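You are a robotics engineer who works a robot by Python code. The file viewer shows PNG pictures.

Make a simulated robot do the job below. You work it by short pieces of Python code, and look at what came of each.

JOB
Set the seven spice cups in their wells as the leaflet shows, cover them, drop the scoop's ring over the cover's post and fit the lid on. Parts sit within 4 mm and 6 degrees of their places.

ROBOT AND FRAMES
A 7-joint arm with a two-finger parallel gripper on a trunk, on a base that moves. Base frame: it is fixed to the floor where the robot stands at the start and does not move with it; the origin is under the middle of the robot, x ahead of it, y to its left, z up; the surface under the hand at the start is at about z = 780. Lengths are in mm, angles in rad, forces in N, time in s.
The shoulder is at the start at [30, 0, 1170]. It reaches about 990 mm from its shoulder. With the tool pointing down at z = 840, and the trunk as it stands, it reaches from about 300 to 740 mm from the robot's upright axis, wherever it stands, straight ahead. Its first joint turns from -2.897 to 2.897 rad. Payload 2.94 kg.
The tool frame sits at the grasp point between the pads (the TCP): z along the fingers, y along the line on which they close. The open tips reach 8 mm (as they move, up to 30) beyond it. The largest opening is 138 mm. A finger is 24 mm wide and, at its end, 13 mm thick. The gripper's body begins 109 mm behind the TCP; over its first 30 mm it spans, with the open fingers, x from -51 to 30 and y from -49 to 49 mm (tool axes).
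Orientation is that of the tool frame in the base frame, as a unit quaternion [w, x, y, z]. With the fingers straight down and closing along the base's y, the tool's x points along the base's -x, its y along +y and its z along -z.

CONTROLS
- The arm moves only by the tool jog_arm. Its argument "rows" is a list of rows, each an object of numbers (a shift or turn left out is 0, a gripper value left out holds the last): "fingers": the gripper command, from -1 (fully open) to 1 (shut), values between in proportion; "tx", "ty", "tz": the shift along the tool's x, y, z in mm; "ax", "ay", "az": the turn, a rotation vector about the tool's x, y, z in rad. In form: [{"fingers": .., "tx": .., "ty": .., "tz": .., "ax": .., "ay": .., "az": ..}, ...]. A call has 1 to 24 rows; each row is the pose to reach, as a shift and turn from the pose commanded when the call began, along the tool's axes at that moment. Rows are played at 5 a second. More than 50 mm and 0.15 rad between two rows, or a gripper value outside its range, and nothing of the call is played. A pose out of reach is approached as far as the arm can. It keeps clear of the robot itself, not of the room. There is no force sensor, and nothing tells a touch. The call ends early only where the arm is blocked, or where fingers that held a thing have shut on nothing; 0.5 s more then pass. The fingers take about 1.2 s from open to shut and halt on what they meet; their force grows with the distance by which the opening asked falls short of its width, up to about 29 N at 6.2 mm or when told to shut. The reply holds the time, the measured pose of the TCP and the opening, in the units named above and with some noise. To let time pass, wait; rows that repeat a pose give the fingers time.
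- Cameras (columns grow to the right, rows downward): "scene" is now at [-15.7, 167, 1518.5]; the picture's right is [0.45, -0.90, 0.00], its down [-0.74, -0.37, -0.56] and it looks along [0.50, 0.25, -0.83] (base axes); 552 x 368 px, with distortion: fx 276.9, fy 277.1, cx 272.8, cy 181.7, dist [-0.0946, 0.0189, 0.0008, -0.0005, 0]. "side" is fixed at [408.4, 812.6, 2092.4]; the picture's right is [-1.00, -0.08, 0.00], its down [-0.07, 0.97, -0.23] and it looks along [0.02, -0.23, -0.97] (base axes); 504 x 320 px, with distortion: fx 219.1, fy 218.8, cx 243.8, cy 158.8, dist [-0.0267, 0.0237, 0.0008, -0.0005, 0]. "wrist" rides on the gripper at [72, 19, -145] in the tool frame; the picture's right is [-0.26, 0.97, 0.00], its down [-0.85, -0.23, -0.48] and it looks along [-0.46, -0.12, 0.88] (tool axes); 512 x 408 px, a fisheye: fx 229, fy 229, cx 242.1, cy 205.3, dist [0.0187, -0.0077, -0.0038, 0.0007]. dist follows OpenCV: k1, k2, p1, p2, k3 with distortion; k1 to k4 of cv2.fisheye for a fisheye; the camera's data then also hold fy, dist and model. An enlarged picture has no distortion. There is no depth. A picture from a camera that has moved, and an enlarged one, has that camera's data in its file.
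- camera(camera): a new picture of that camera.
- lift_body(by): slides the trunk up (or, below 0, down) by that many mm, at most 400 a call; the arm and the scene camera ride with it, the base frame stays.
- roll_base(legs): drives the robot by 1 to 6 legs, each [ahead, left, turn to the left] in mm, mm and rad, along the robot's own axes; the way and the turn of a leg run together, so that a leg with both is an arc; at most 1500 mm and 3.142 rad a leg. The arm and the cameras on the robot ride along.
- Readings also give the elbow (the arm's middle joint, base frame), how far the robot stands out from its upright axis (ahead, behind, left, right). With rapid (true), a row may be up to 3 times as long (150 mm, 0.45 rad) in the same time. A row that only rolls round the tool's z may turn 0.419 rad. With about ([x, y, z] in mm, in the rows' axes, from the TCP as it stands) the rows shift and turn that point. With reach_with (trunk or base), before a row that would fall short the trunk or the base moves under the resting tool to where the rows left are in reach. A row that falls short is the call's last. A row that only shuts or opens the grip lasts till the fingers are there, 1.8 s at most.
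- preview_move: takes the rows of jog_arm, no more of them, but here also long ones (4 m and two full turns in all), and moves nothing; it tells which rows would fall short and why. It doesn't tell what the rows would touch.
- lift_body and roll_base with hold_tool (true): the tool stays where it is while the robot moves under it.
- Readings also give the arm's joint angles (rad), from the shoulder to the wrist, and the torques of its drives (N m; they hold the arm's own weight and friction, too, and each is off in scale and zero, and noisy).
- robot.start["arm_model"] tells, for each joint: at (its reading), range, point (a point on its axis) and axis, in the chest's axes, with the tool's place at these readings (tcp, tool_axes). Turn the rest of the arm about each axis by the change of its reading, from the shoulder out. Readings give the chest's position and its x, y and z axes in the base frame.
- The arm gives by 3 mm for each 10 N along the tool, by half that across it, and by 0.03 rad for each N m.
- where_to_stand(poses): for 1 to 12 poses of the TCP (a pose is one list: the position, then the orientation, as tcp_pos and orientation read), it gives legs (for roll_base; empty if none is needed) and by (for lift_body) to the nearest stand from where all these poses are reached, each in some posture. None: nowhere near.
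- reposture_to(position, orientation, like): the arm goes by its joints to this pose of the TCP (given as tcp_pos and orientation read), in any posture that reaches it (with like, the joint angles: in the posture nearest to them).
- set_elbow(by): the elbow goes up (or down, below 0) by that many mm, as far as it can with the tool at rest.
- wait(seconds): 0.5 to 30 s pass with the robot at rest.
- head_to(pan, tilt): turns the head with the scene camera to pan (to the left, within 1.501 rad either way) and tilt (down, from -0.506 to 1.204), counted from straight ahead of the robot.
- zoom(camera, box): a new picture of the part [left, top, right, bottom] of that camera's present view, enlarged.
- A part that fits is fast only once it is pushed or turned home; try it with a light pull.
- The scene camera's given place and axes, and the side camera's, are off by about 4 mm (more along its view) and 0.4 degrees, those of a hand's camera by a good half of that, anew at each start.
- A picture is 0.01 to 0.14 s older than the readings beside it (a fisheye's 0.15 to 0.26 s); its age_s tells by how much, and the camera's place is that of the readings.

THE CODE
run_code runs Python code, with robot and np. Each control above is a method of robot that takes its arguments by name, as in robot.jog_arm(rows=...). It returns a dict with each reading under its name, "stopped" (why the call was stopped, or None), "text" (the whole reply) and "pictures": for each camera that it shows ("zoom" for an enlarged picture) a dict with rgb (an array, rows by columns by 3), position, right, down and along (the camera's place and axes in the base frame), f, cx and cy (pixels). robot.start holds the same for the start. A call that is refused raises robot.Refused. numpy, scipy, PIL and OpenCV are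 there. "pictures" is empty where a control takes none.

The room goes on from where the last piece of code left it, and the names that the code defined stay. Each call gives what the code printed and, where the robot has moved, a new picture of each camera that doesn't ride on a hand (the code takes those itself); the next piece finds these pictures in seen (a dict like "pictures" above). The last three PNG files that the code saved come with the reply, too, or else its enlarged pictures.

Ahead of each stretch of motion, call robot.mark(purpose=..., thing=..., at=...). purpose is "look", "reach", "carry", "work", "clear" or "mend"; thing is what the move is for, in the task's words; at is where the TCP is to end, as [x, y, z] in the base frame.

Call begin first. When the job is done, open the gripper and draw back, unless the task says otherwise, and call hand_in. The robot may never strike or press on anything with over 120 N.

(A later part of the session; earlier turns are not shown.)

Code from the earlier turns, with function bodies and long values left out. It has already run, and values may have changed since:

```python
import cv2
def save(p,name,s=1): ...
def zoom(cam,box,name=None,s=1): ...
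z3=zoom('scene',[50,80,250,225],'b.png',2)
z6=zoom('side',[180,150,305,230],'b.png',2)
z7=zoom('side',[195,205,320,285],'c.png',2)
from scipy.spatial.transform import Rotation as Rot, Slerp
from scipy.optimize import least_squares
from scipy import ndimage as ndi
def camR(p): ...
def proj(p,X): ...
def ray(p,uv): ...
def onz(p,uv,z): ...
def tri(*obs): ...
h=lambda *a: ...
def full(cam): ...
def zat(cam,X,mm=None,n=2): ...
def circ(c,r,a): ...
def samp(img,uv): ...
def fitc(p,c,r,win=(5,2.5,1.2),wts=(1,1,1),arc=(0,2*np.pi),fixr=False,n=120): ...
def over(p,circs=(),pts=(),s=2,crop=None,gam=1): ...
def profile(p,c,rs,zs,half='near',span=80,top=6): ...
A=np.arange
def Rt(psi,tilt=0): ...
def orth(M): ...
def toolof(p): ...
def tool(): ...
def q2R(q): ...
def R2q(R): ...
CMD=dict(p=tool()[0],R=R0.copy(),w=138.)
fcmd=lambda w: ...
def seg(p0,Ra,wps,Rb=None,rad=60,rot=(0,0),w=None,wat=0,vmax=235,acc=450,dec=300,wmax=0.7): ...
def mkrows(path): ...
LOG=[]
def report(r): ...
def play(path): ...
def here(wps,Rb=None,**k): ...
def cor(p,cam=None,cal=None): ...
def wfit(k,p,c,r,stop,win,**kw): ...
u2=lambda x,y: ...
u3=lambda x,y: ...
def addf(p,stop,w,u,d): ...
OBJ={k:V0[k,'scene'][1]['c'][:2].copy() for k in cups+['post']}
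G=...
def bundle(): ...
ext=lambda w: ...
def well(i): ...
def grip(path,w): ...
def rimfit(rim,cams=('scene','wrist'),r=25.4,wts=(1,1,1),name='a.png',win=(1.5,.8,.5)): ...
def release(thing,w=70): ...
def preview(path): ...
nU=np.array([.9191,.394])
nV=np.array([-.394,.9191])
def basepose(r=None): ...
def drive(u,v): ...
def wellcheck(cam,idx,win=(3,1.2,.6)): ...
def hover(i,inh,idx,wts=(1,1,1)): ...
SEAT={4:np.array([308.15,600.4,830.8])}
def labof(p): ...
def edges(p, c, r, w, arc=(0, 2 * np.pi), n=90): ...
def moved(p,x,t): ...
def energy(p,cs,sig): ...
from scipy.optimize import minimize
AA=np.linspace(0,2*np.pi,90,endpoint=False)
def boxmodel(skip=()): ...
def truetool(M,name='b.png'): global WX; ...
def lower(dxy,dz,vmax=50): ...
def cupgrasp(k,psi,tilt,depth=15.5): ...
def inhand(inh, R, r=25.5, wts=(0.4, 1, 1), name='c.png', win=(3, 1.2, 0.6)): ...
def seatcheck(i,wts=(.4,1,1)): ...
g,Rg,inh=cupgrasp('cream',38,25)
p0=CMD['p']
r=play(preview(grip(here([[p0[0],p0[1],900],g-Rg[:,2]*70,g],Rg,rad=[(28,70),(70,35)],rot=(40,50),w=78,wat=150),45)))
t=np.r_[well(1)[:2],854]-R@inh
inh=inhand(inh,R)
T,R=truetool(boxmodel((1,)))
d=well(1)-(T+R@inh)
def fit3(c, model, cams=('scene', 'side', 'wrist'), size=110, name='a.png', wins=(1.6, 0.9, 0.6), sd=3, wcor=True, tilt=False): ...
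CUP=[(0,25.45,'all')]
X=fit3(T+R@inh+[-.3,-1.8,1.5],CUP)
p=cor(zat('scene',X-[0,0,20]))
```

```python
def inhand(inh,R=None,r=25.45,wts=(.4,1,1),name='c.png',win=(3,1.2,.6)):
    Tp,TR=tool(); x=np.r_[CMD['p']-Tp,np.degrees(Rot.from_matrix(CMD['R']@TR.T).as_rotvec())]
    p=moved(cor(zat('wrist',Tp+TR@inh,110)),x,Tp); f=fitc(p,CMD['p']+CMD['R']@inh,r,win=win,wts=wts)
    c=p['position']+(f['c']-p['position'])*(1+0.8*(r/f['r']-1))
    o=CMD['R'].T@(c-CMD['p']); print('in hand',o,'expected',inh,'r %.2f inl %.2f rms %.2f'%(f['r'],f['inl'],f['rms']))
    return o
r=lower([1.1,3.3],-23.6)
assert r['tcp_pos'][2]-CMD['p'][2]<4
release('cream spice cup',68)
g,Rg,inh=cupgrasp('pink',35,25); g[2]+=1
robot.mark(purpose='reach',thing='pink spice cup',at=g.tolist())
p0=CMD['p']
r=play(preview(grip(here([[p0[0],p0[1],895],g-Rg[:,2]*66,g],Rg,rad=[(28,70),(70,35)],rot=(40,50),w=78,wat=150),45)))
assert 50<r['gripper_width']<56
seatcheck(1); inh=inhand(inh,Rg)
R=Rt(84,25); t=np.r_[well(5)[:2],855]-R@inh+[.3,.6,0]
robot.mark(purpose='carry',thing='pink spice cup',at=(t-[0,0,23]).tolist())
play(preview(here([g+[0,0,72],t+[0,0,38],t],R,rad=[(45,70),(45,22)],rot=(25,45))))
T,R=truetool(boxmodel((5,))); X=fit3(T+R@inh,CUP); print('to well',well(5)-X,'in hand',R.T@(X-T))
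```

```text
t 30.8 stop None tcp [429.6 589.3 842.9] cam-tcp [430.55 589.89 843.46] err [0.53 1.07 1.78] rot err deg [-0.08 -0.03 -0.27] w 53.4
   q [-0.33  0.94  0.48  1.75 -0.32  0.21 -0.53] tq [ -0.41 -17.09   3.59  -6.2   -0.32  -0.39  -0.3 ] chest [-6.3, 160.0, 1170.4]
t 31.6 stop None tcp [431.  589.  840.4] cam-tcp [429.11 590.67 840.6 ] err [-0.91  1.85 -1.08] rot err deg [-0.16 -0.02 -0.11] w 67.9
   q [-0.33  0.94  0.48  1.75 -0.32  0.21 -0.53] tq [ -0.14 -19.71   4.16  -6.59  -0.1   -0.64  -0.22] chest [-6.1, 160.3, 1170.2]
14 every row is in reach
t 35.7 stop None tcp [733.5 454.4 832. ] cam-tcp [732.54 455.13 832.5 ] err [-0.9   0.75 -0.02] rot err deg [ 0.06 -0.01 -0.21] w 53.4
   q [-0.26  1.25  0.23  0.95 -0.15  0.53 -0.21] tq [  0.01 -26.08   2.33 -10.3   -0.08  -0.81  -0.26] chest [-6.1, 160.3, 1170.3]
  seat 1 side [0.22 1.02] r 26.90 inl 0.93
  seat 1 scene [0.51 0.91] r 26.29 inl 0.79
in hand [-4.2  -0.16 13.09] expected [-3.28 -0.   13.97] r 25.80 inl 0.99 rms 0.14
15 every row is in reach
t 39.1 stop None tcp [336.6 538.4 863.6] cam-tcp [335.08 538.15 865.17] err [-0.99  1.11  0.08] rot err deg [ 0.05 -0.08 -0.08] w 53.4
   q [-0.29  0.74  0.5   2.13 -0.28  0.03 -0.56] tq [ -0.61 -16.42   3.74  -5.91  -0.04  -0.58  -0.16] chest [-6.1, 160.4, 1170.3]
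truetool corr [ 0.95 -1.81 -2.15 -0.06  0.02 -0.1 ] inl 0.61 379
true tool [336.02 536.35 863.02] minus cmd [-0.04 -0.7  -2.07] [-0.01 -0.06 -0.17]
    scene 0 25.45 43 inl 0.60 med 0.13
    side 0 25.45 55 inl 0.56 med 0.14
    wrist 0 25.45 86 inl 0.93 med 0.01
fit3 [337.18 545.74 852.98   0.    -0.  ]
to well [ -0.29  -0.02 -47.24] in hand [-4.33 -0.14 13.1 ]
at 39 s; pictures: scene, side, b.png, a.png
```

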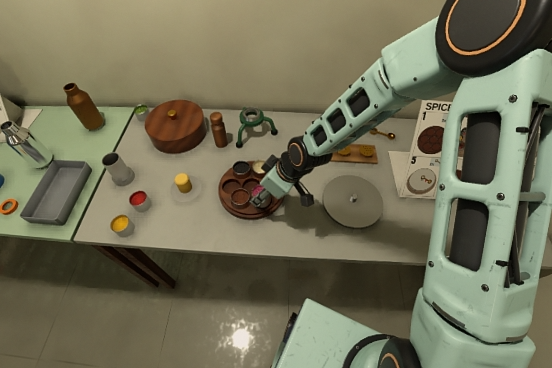

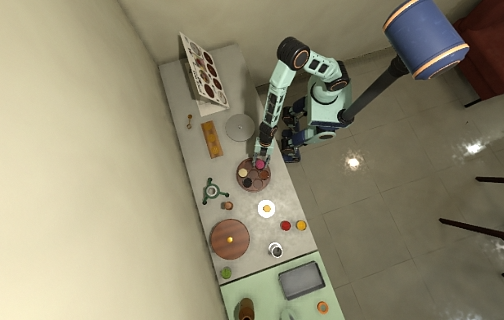

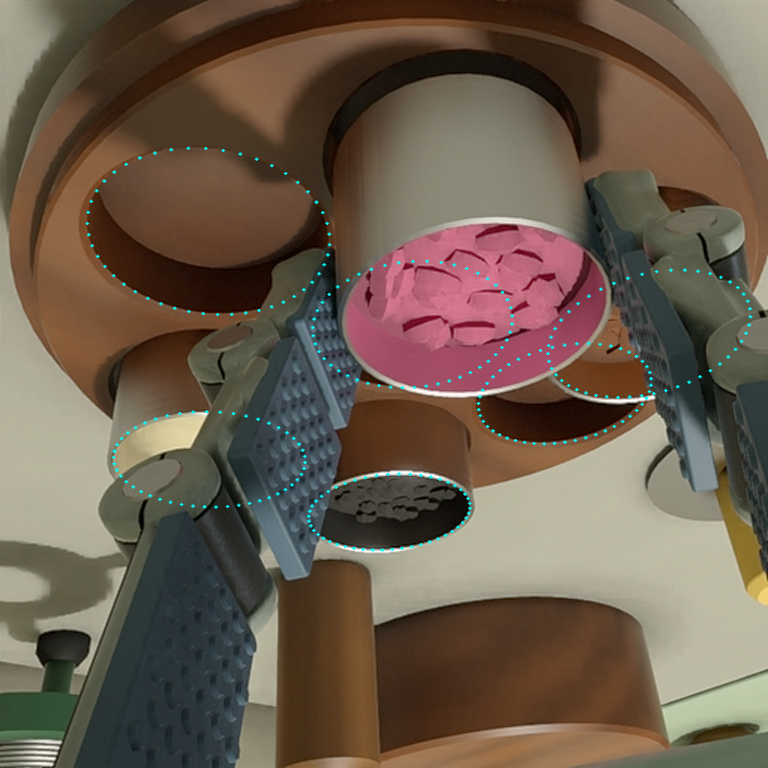

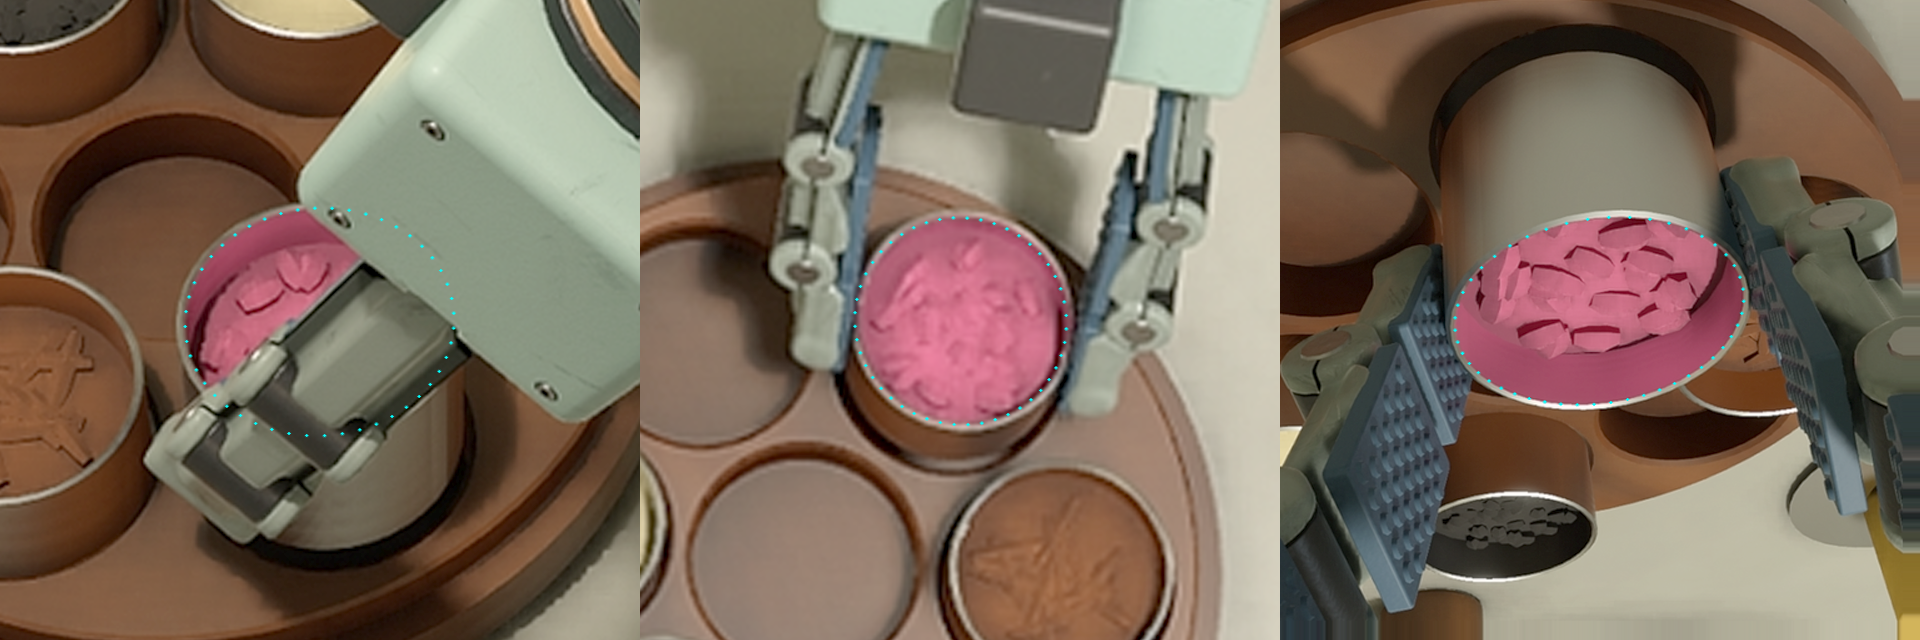

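```python
r=lower([-.3,0],-21.8)
assert r['tcp_pos'][2]-CMD['p'][2]<4
release('pink spice cup',68)
g,Rg,inh=cupgrasp('green',25,30); g[2]+=1.5
robot.mark(purpose='reach',thing='green spice cup',at=g.tolist())
p0=CMD['p']
play(preview(here([p0+[0,0,50],p0+[5,-40,120]],Rt(55,25),rad=[(25,40)],rot=(30,0))))
drive(60,750)
seatcheck(5); seatcheck(1); wellcheck('scene',(3,)); wellcheck('side',(0,3,6))
for k in ('yellow','red','green'):
    for cam in ('scene','side'):
        c=np.r_[OBJ[k],G['zc']]; f=fitc(cor(zat(cam,c)),c,25.4,win=(3,1.2,.6),wts=(.25,1,1)); print(k,cam,f['c']-c,round(f['r'],2),f['inl'])
path=preview(grip(here([g-Rg[:,2]*135,g],Rg,rad=[(80,50)],rot=(0,110),w=68),45))
save(zat('scene',well(0),260),'a.png',2)
```

```text
t 40.1 stop None tcp [336.4 536.9 843.2] cam-tcp [335.15 538.72 843.28] err [-0.61  1.68 -0.01] rot err deg [ 0.09 -0.11 -0.08] w 53.4
   q [-0.32  0.8   0.46  2.12 -0.29 -0.02 -0.57] tq [  0.2  -15.39   3.82  -5.22  -0.31  -0.58  -0.34] chest [-6.2, 160.2, 1170.3]
t 40.9 stop None tcp [337.  537.3 842.3] cam-tcp [335.61 537.39 841.99] err [-0.16  0.34 -1.3 ] rot err deg [ 0.07 -0.02 -0.09] w 68.3
   q [-0.32  0.8   0.46  2.12 -0.29 -0.02 -0.57] tq [ -0.32 -16.73   3.26  -5.15  -0.2   -0.63  -0.26] chest [-6.1, 160.3, 1170.3]
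7 every row is in reach
t 42.8 stop None tcp [339.8 497.  962.1] cam-tcp [339.55 498.81 963.54] err [-1.21  1.77  0.25] rot err deg [ 0.09 -0.05 -0.16] w 68.3
   q [-0.55  0.35  0.24  2.3   0.01  0.07 -0.21] tq [ -0.06 -12.09   1.47  -8.26  -0.32  -0.64  -0.29] chest [-5.9, 160.1, 1170.3]
dR deg [ 0.01 -0.01 -0.  ]
t 48.1 stop None tcp [ 105.  1050.3  962.8] cam-tcp [ 105.4  1050.34  963.44] err [-0.36  1.1   0.15] rot err deg [-0.02 -0.1   0.05] w 68.3
   q [-0.56  0.35  0.24  2.3   0.01  0.07 -0.21] tq [  0.39 -12.34   1.61  -7.58  -0.12  -0.74  -0.32] chest [-241.2, 710.2, 1170.3]
base [-238.6, 711.3, -0.002] u,v 58.131880000000045 747.7776200000001 [398.0, 283.0, 384.0, 283.0]
  seat 5 side [-0.05 -1.07] r 25.29 inl 1.00
  seat 5 scene [ 3.02 -0.08] r 25.31 inl 0.59
  seat 1 side [0.21 1.  ] r 26.88 inl 0.99
  seat 1 scene [3.03 0.39] r 26.25 inl 0.84
  well scene 3 [ 2.35 -0.45] r 28.04 inl 0.96 rms 0.19
  well side 0 [-0.1  0.2] r 29.46 inl 0.94 rms 0.16
  well side 3 [-0.13  0.2 ] r 29.46 inl 1.00 rms 0.13
  well side 6 [-0.25  0.2 ] r 29.32 inl 0.82 rms 0.21
yellow scene [ 2.14 -0.22  0.  ] 25.56 1.0
yellow side [-0.11  0.06  0.  ] 25.59 0.975
red scene [2.09 0.01 0.  ] 25.5 1.0
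red side [0.22 0.19 0.  ] 25.42 0.9583333333333334
green scene [ 1.95 -0.11  0.  ] 25.5 0.8
green side [-0.22  0.1   0.  ] 25.52 1.0
14 every row is in reach
at 48 s; pictures: scene, side, a.png
```

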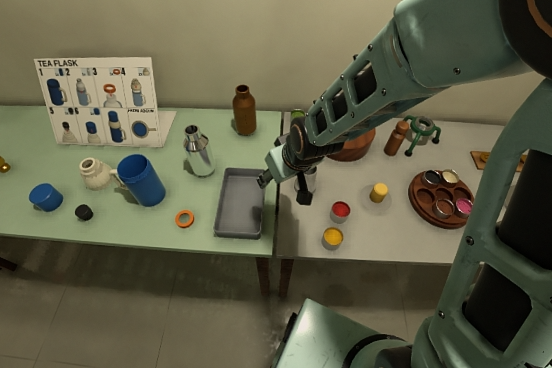

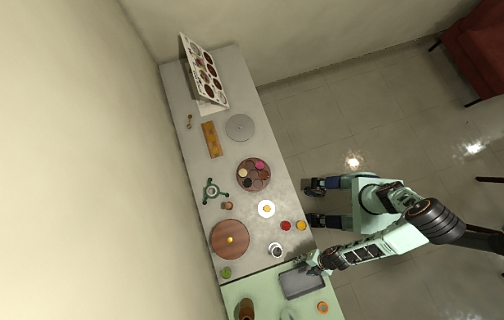

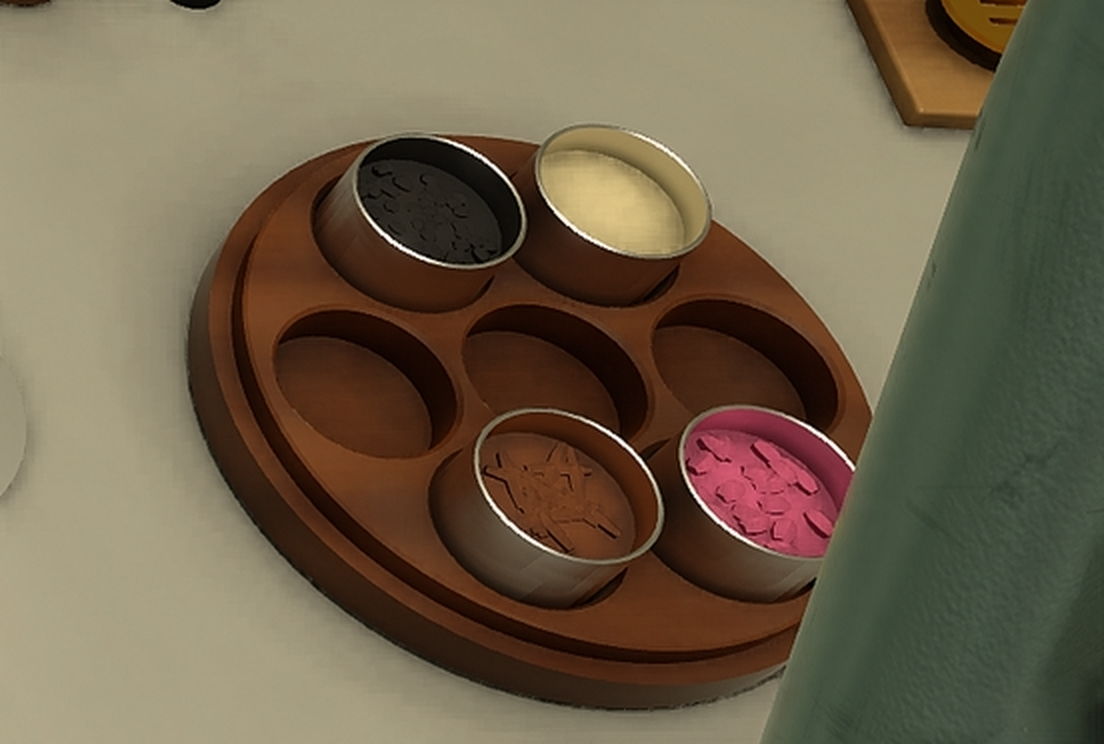

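```python
ODO=np.zeros(3)
_cor=cor
def cor(p,cam=None,cal=None):
    q=_cor(p,cam,cal)
    if (cam or p['cam'])!='side': q['position']=q['position']-ODO
    return q
def tool():
    p,R=toolof(full('wrist')); return p-ODO,R
def report(r):
    p,R=tool(); tp=np.array(r['tcp_pos'])-ODO; LOG.append((r['time_s'],tp,q2R(r['orientation']),p,R,CMD['p'].copy(),CMD['R'].copy(),r))
    print('t',r['time_s'],'stop',r['stopped'],'cmd',CMD['p'],'err',tp-CMD['p'],p-CMD['p'],'rot',np.degrees(Rot.from_matrix(R@CMD['R'].T).as_rotvec()),'w',r['gripper_width'])
    print('   q',np.array(r['joint angles']),'tq',np.array(r['joint torques']),'chest',r['chest position'])
def odo(d):
    global ODO; d=np.r_[d[:2],0]; ODO=ODO+d; CMD['p']=CMD['p']-d
odo([2.1,-0.2])
SEAT[1]=np.r_[well(1)[:2]+[.5,.8],830.8]
r=play(preview(grip(here([g-Rg[:,2]*135,g],Rg,rad=[(80,50)],rot=(0,110),dec=200),45)))
assert 50<r['gripper_width']<56
inh=inhand(inh); save(full('wrist'),'c.png',1.5)
R=Rt(25,30); t=np.r_[well(6)[:2],855.5]-R@inh+[.5,.4,0]
robot.mark(purpose='carry',thing='green spice cup',at=(t-[0,0,23]).tolist())
play(preview(here([[g[0],g[1],975],[t[0],t[1],975],t],R,rad=[(85,100),(110,75)])))
T,R=truetool(boxmodel((6,))); X=fit3(T+R@inh,CUP); print('to well',well(6)-X,'in hand',R.T@(X-T))
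```

```text
15 every row is in reach
t 52.4 stop None cmd [ 468.15 1142.01  831.83] err [-0.45  0.79 -0.93] [-0.39  2.48  1.38] rot [0.09 0.13 0.26] w 53.8
   q [-0.65  1.33 -0.14  0.81  0.08  0.49  0.14] tq [  0.36 -26.62   0.14 -11.33  -0.28  -0.88  -0.28] chest [-241.4, 710.6, 1170.3]
in hand [-3.31 -0.14 13.88] expected [-3.87  0.   13.89] r 25.36 inl 0.91 rms 0.16
21 every row is in reach
t 56.9 stop None cmd [390.48 540.47 865.87] err [-0.18  0.73 -1.37] [-0.42  1.83 -1.11] rot [-0.19 -0.11 -0.07] w 53.8
   q [ 0.79  0.97  0.49  1.64  0.12  0.29 -1.1 ] tq [ -0.41 -21.79   4.65  -7.55   0.14  -0.46  -0.22] chest [-241.2, 710.6, 1170.4]
truetool corr [ 1.21 -2.02  1.15  0.28  0.09  0.08] inl 0.65 487
true tool [391.28 540.29 865.91] minus cmd [ 0.8  -0.18  0.04] [ 0.09 -0.02  0.01]
    scene 0 25.45 29 inl 0.21 med 0.16
    side 0 25.45 49 inl 0.80 med 0.01
    wrist 0 25.45 81 inl 0.78 med -0.04
fit3 [399.81 544.26 855.75  -0.     0.  ]
to well [ -0.88  -0.17 -50.01] in hand [-3.05 -0.02 13.51]
at 57 s; pictures: scene, side, c.png, b.png, a.png
```

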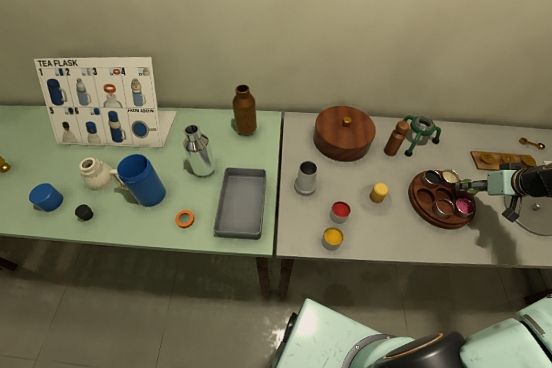

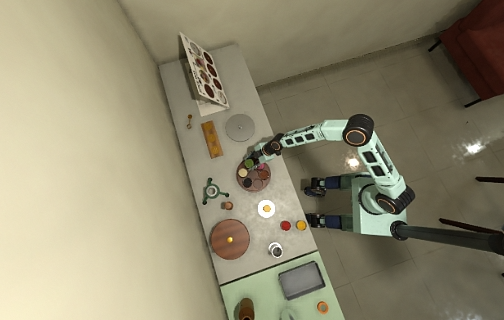

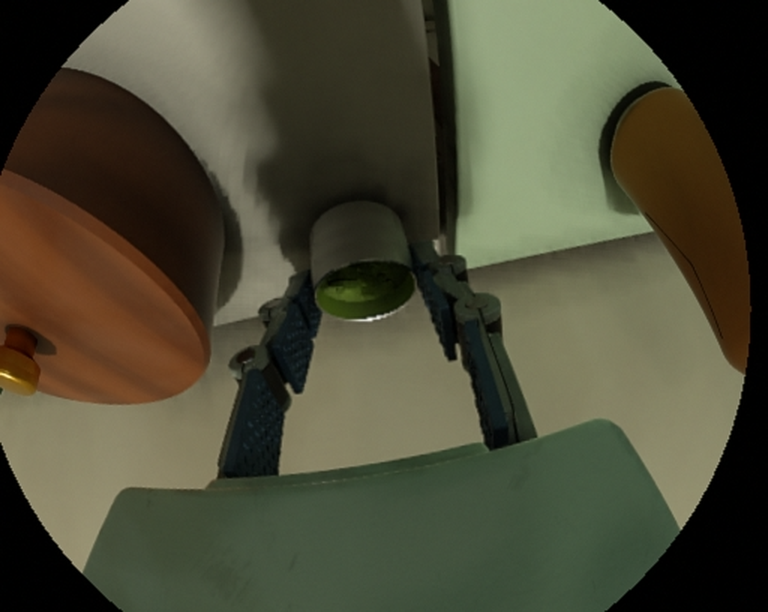

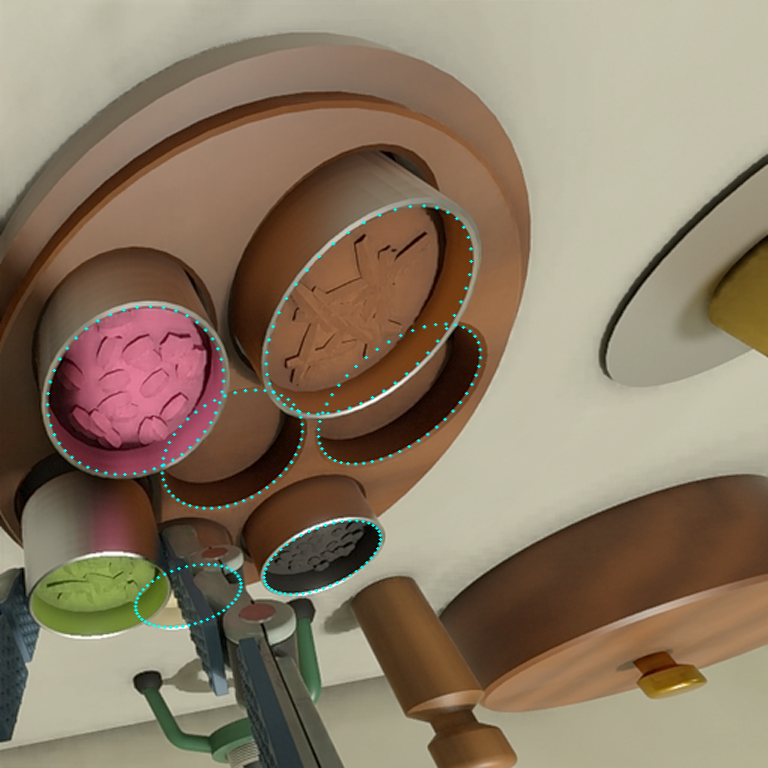

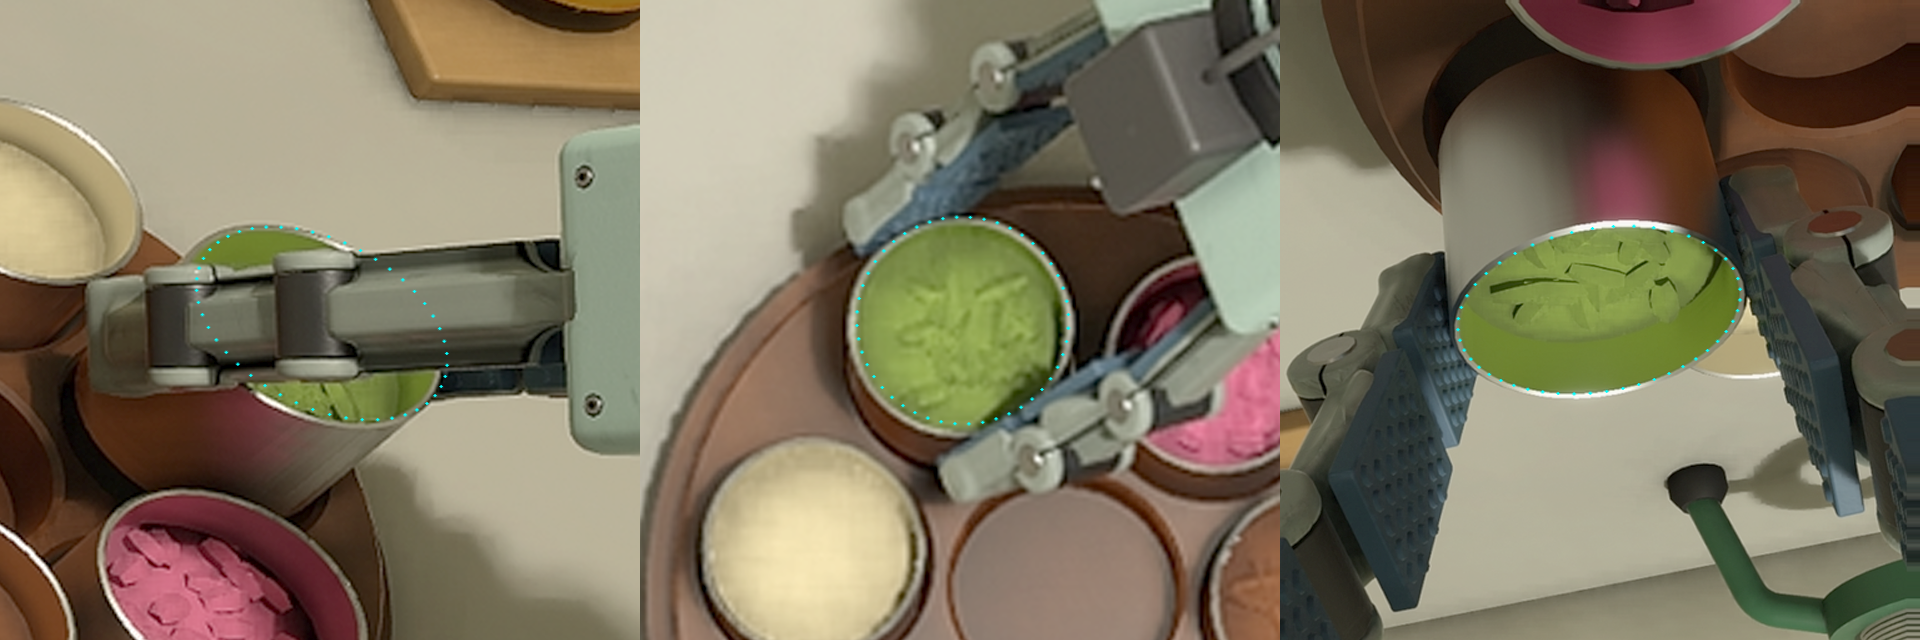

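```python
r=lower([-.9,-.2],-24.5)
assert r['tcp_pos'][2]-CMD['p'][2]<4
release('green spice cup',66)
g,Rg,inh=cupgrasp('yellow',26,0)
robot.mark(purpose='reach',thing='yellow spice cup',at=g.tolist())
p0=CMD['p']
r=play(preview(grip(here([[p0[0],p0[1],902],[g[0],g[1],902],g],Rg,rad=[(26,70),(70,38)],rot=(45,50),w=76,wat=200),45)))
assert 50<r['gripper_width']<56
seatcheck(6); inh=inhand(inh)
R=Rt(26,0); t=np.r_[well(3)[:2],854.5]-R@inh-[.4,0,0]
robot.mark(purpose='carry',thing='yellow spice cup',at=(t-[0,0,23]).tolist())
play(preview(here([[g[0],g[1],905],[t[0],t[1],905],t],R,rad=[(30,60),(60,22)])))
T,R=truetool(boxmodel((3,))); X=fit3(T+R@inh,CUP); print('to well',well(3)-X,'in hand',R.T@(X-T))
```

```text
t 57.9 stop None cmd [389.58 540.27 841.37] err [-0.28 -0.27  2.33] [0.09 2.54 3.43] rot [-0.06 -0.09  0.01] w 53.8
   q [ 0.79  1.02  0.49  1.62  0.11  0.27 -1.12] tq [  0.07 -17.79   3.97  -6.22  -0.26  -0.34  -0.39] chest [-242.0, 711.6, 1169.6]
t 58.5 stop None cmd [389.58 540.27 841.37] err [1.12 0.13 0.43] [-0.28  2.61  0.42] rot [ 0.03 -0.1  -0.15] w 65.7
   q [ 0.79  1.02  0.49  1.62  0.11  0.27 -1.12] tq [ -0.48 -20.98   4.5   -7.21   0.13  -0.47  -0.2 ] chest [-240.6, 711.4, 1170.5]
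17 every row is in reach
t 62.8 stop None cmd [ 81.71 868.53 834.29] err [ 1.99  0.87 -0.79] [ 0.48  2.59 -1.19] rot [ 0.21  0.12 -0.24] w 53.5
   q [-0.51  0.62 -0.03  2.33  0.1   0.18 -0.06] tq [  0.51 -13.85   0.99  -3.91  -0.23   0.14  -0.39] chest [-240.6, 711.3, 1170.6]
  seat 6 side [1.19 0.86] r 26.08 inl 0.78
  seat 6 scene [ 0.66 -0.21] r 25.55 inl 0.61
in hand [ 1.24 -0.1  13.24] expected [ 0.    0.   14.05] r 25.61 inl 0.94 rms 0.08
13 every row is in reach
t 65.8 stop None cmd [340.39 653.79 867.74] err [1.81 1.51 0.06] [0.19 1.75 0.5 ] rot [ 0.19  0.08 -0.18] w 53.5
   q [ 0.05  0.87 -0.07  1.54  0.09  0.74 -0.62] tq [  0.   -21.77   0.38  -8.94  -0.21   0.19  -0.27] chest [-240.5, 711.3, 1170.9]
truetool corr [ 1.74 -1.21 -0.94 -0.11 -0.01 -0.02] inl 0.67 451
true tool [342.32 654.33 867.31] minus cmd [ 1.93  0.54 -0.44] [ 0.08  0.07 -0.2 ]
    scene 0 25.45 73 inl 0.74 med -0.02
    side 0 25.45 15 inl 0.80 med -0.02
    wrist 0 25.45 83 inl 0.96 med -0.03
fit3 [341.17 653.7  854.35  -0.     0.  ]
to well [ -1.45  -0.55 -48.62] in hand [ 1.3  -0.09 12.95]
at 66 s; pictures: scene, side, b.png, a.png
```

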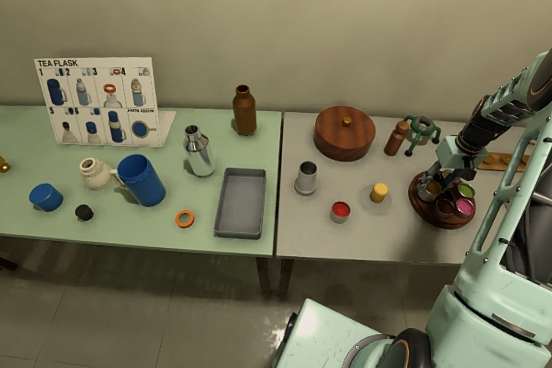

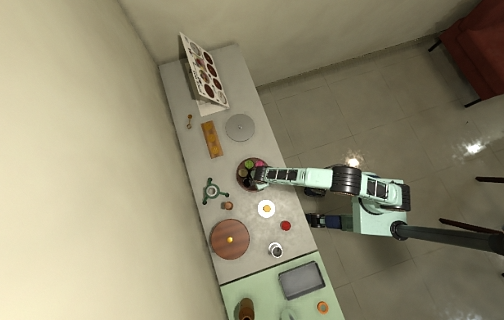

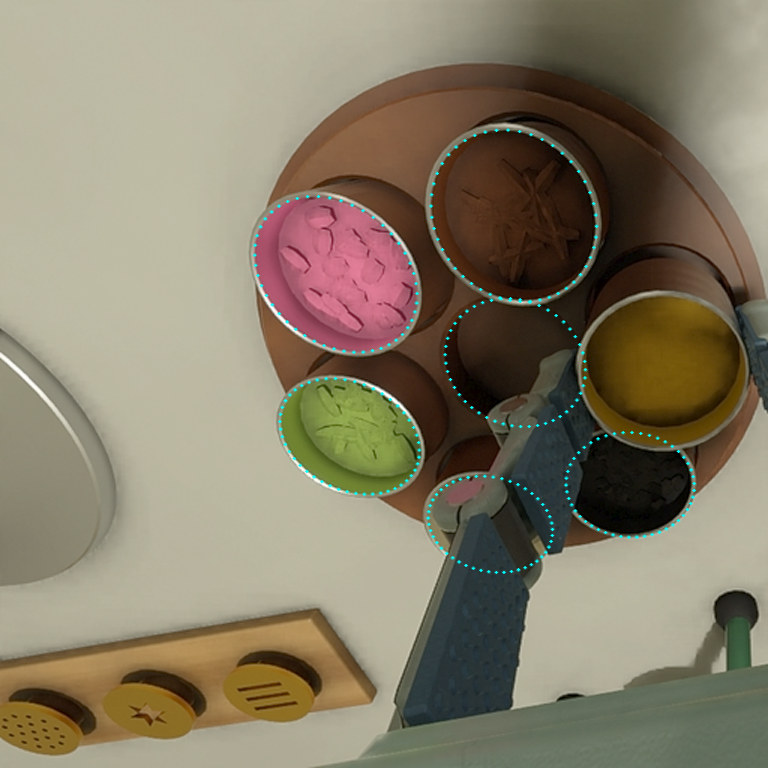

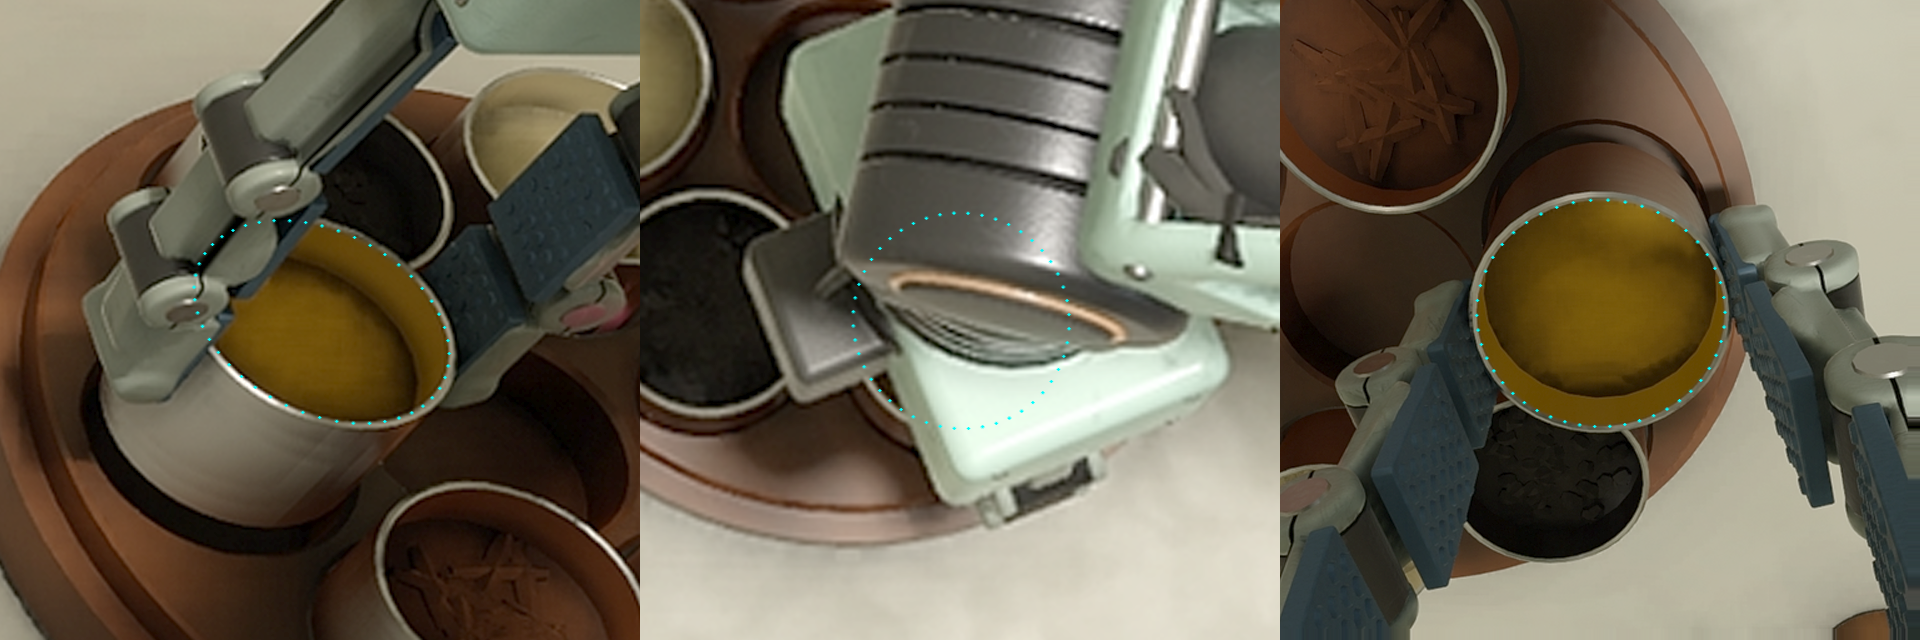

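```python
CMD['p']=CMD['p']+[1.6,.5,-.5]
r=lower([-1.45,-.55],-23.1)
assert r['tcp_pos'][2]-CMD['p'][2]<4.5
release('yellow spice cup',66)
g,Rg,inh=cupgrasp('red',20,0,7.0)
robot.mark(purpose='reach',thing='red spice cup',at=g.tolist())
p0=CMD['p']
r=play(preview(grip(here([[p0[0],p0[1],895],[g[0],g[1],895],g],Rg,rad=[(26,60),(60,34)],rot=(45,50),w=74,wat=100),45)))
assert 48<r['gripper_width']<56
seatcheck(3); inh=inhand(inh)
Tp,TR=tool(); p=cor(zat('wrist',Tp+TR@[0,0,28],95))
save(over(p,pts=[Tp+TR@[sx*11.7,sy*r['gripper_width']/2,29.3] for sx in(1,-1) for sy in (1,-1)],s=2,gam=.7),'a.png')
save(over(cor(zat('scene',Tp-[0,0,25])),pts=[CMD['p']+TR@[sx*11.7,sy*r['gripper_width']/2,29.3] for sx in(1,-1) for sy in (1,-1)],s=2,gam=.7),'b.png')
```

```text
t 66.9 stop None cmd [340.54 653.74 844.14] err [-2.24 -0.04  1.46] [-2.83  1.64  1.92] rot [ 0.19 -0.01 -0.14] w 53.5
   q [ 0.06  0.91 -0.07  1.53  0.09  0.7  -0.62] tq [  0.46 -19.55   0.91  -7.77  -0.09   0.    -0.33] chest [-240.8, 711.3, 1170.9]
t 67.5 stop None cmd [340.54 653.74 844.14] err [-0.74  0.76 -0.04] [-0.43  2.15  1.31] rot [-0.31 -0.26 -0.09] w 65.9
   q [ 0.05  0.91 -0.07  1.54  0.09  0.69 -0.61] tq [  0.05 -21.68   0.25  -7.82  -0.24   0.04  -0.22] chest [-240.6, 711.2, 1170.8]
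13 every row is in reach
t 71.0 stop None cmd [169.79 876.67 842.79] err [ 0.21  0.93 -1.39] [-0.11 -0.03 -0.08] rot [ 0.05 -0.16  0.2 ] w 53.4
   q [-0.47  0.69 -0.07  2.08  0.13  0.38 -0.06] tq [  0.28 -16.53   0.83  -5.45  -0.23   0.08  -0.35] chest [-240.6, 711.3, 1170.9]
  seat 3 side [-0.61  0.77] r 25.55 inl 0.88
  seat 3 scene [0.64 0.35] r 25.51 inl 0.64
in hand [-0.46 -0.26 22.39] expected [ 0.    0.   22.55] r 25.48 inl 1.00 rms 0.04
at 71 s; pictures: scene, side, a.png, b.png
```

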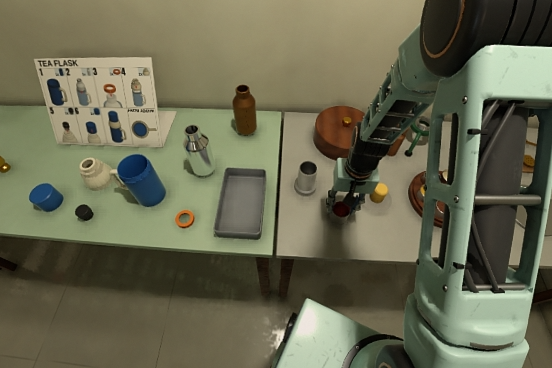

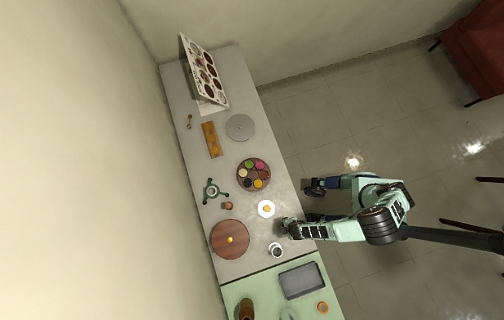

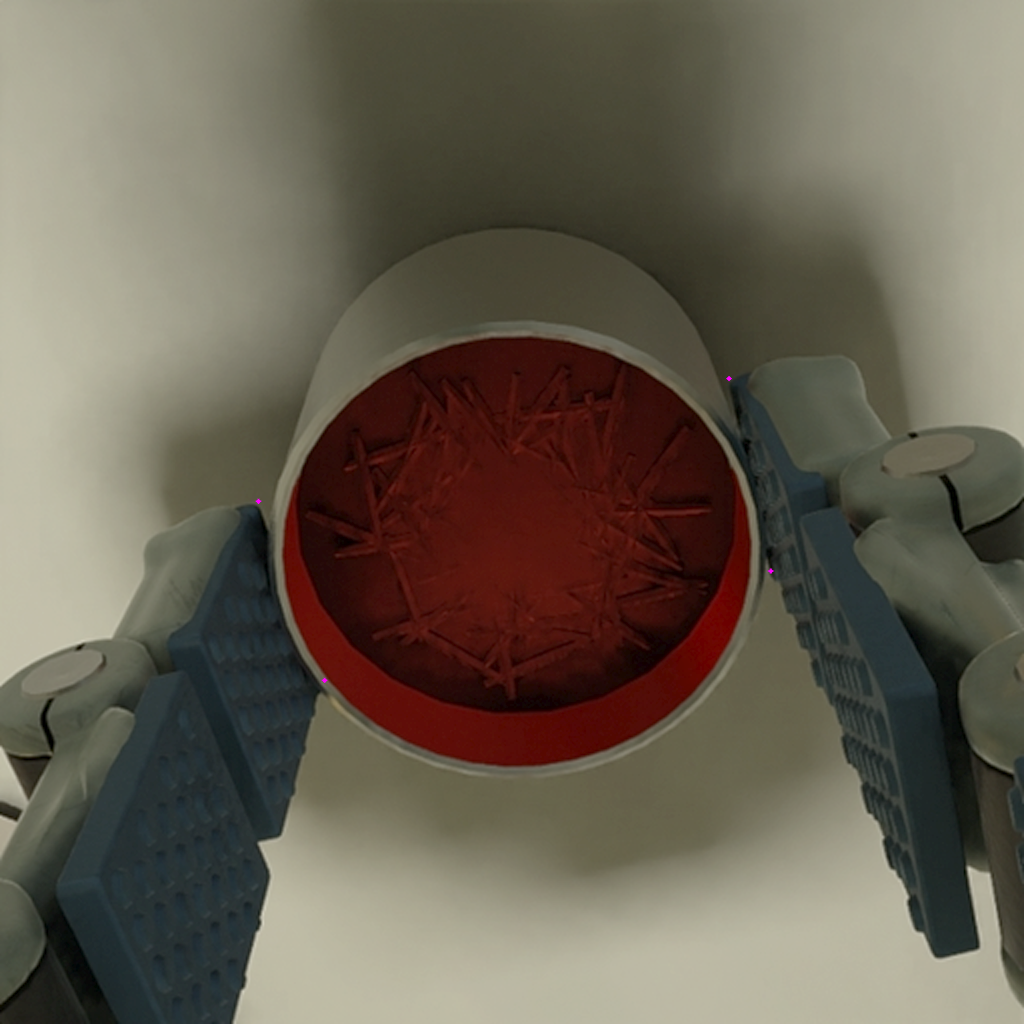

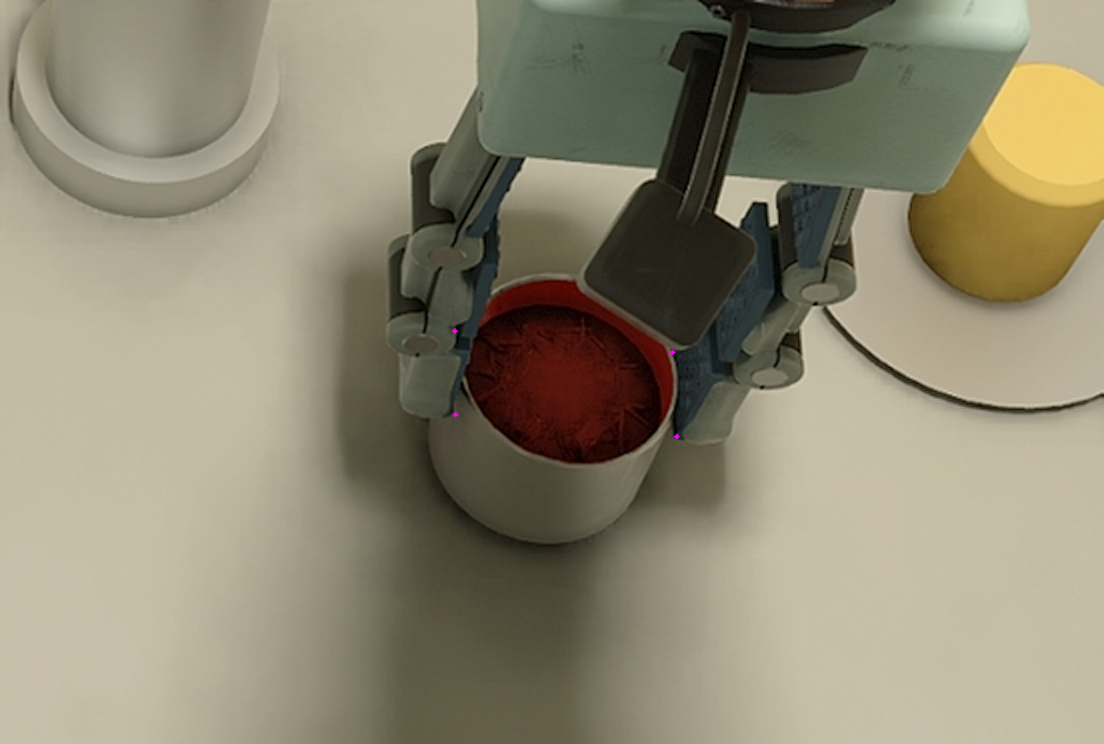

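```python
R=Rt(-1.5,0); t=np.r_[well(0)[:2],856]-R@inh
robot.mark(purpose='carry',thing='red spice cup',at=(t-[0,0,17]).tolist())
play(preview(here([[g[0],g[1],930],[t[0],t[1],930],t],R,rad=[(45,55),(55,22)],rot=(25,90),vmax=200,acc=350,dec=250)))
T,R=truetool(boxmodel((0,))); x=fit3(T+R@inh,CUP+[(-40.3,26.9,'near')],cams=('scene','wrist'),tilt=True); X=x[:3]; print('to well',well(0)-X,'in hand',R.T@(X-T))
```

```text
16 every row is in reach
t 74.5 stop None cmd [368.87 598.89 878.39] err [-2.37 -0.59 -1.09] [-0.66  1.16 -0.6 ] rot [-0.25 -0.16  0.09] w 53.4
   q [ 0.06  0.94 -0.2   1.38  0.21  0.84 -0.3 ] tq [ -0.22 -23.31  -0.1   -9.05  -0.14   0.    -0.35] chest [-240.5, 711.3, 1170.6]
truetool corr [ 1.05 -0.8   1.39  0.12  0.    0.07] inl 0.83 402
true tool [369.26 599.25 879.18] minus cmd [0.38 0.36 0.79] [-0.13 -0.16  0.16]
    scene 0 25.45 28 inl 0.43 med -0.11
    scene -40.3 26.9 25 inl 0.36 med -0.04
    wrist 0 25.45 90 inl 1.00 med -0.01
    wrist -40.3 26.9 85 inl 0.99 med 0.01
fit3 [369.63 599.   857.18  -0.26   0.3 ]
to well [ -0.3   -0.39 -51.44] in hand [-0.31 -0.19 22.01]
at 75 s; pictures: scene, side, b.png, a.png
```

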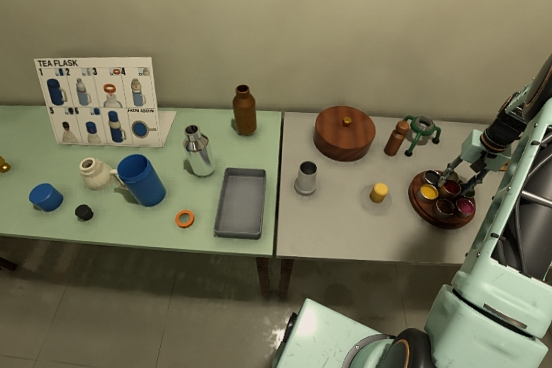

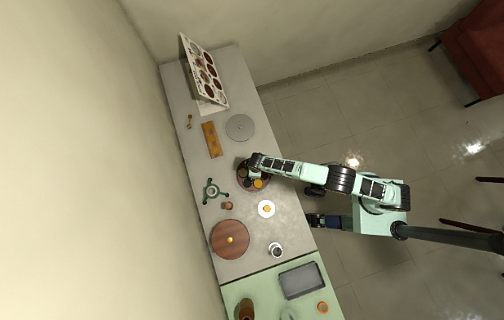

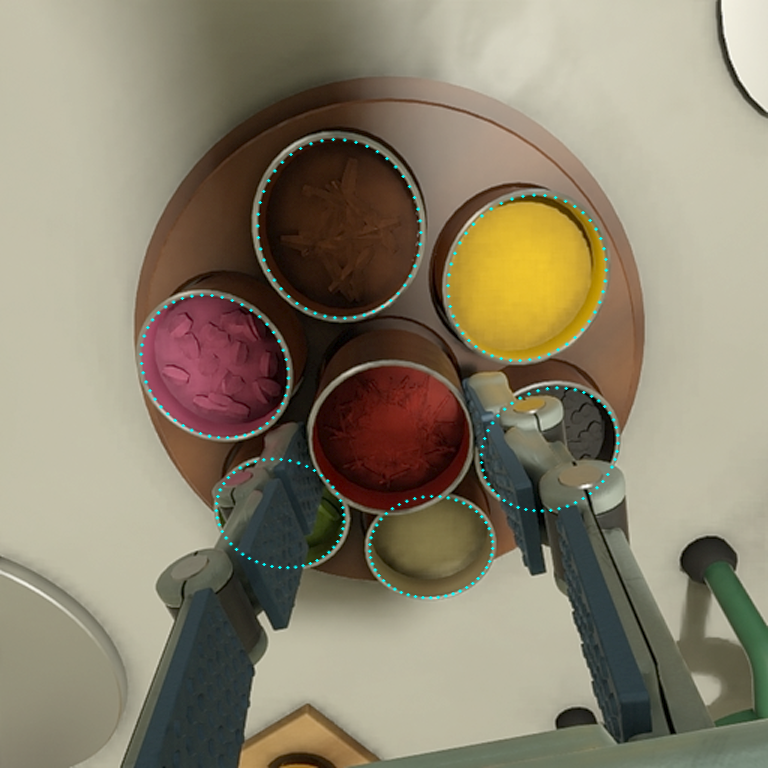

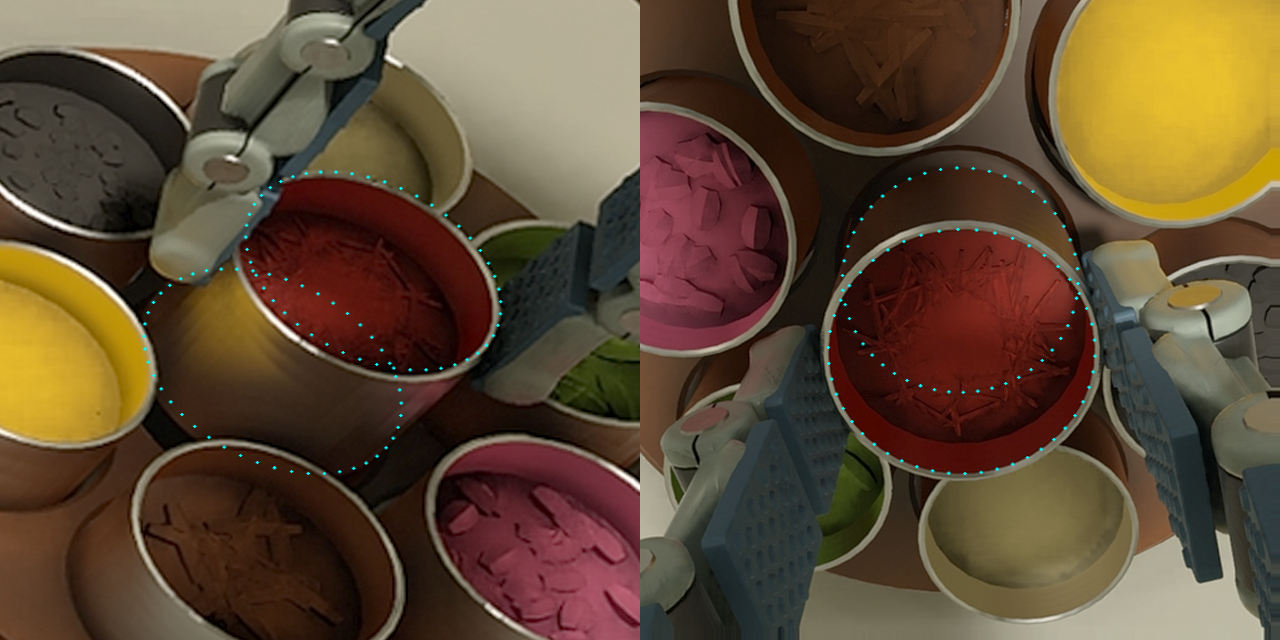

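```python
r=lower([-.2,-.4],-17.4,vmax=40)
assert r['tcp_pos'][2]-CMD['p'][2]<3.5
release('red spice cup',60)
T,R=truetool(boxmodel((0,))); X=fit3(np.r_[well(0)[:2],830.8],CUP,cams=('scene','wrist')); print('to well',well(0)-X)
xy,hd=basepose()
for u in (780,846,900,950,1000,1100):
    pos=np.r_[u*nU-53*nV,812]
    a=robot.where_to_stand(poses=[list(pos)+R2q(Rt(-86))])
    print(u,a['text'])
```

```text
t 75.3 stop None cmd [368.67 598.49 860.99] err [-1.17 -0.29  3.01] [-1.56  0.15  4.01] rot [-0.16 -0.27  0.15] w 53.4
   q [ 0.07  0.96 -0.2   1.38  0.22  0.82 -0.31] tq [ -0.15 -19.4    0.29  -7.54   0.04  -0.34  -0.32] chest [-242.3, 712.0, 1170.9]
t 75.9 stop None cmd [368.67 598.49 860.99] err [-0.87 -0.69  2.41] [-0.36  1.25  3.88] rot [-0.07 -0.52  0.11] w 59.5
   q [ 0.07  0.96 -0.2   1.38  0.22  0.81 -0.31] tq [ -0.16 -18.75  -0.16  -7.89  -0.28  -0.02  -0.22] chest [-242.0, 712.1, 1170.7]
truetool corr [ 1.07 -1.   -3.06  0.02  0.3   0.08] inl 0.74 408
true tool [369.37 598.74 861.81] minus cmd [0.7  0.25 0.82] [-0.04 -0.22  0.19]
    scene 0 25.45 37 inl 0.35 med -0.16
    wrist 0 25.45 90 inl 0.98 med -0.03
fit3 [369.21 598.88 829.98   0.     0.  ]
to well [  0.11  -0.26 -24.24]
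780 legs: [[375.0, -525.0, 0.0]]
by: -100.0
846 legs: [[525.0, -675.0, 0.0], [0.0, 0.0, 0.262]]
by: -300.0
900 legs: [[525.0, -675.0, 0.0], [0.0, 0.0, 0.262]]
by: -300.0
950 legs: None
by: None
1000 legs: None
by: None
1100 legs: None
by: None
at 76 s; pictures: scene, side, b.png, a.png
```

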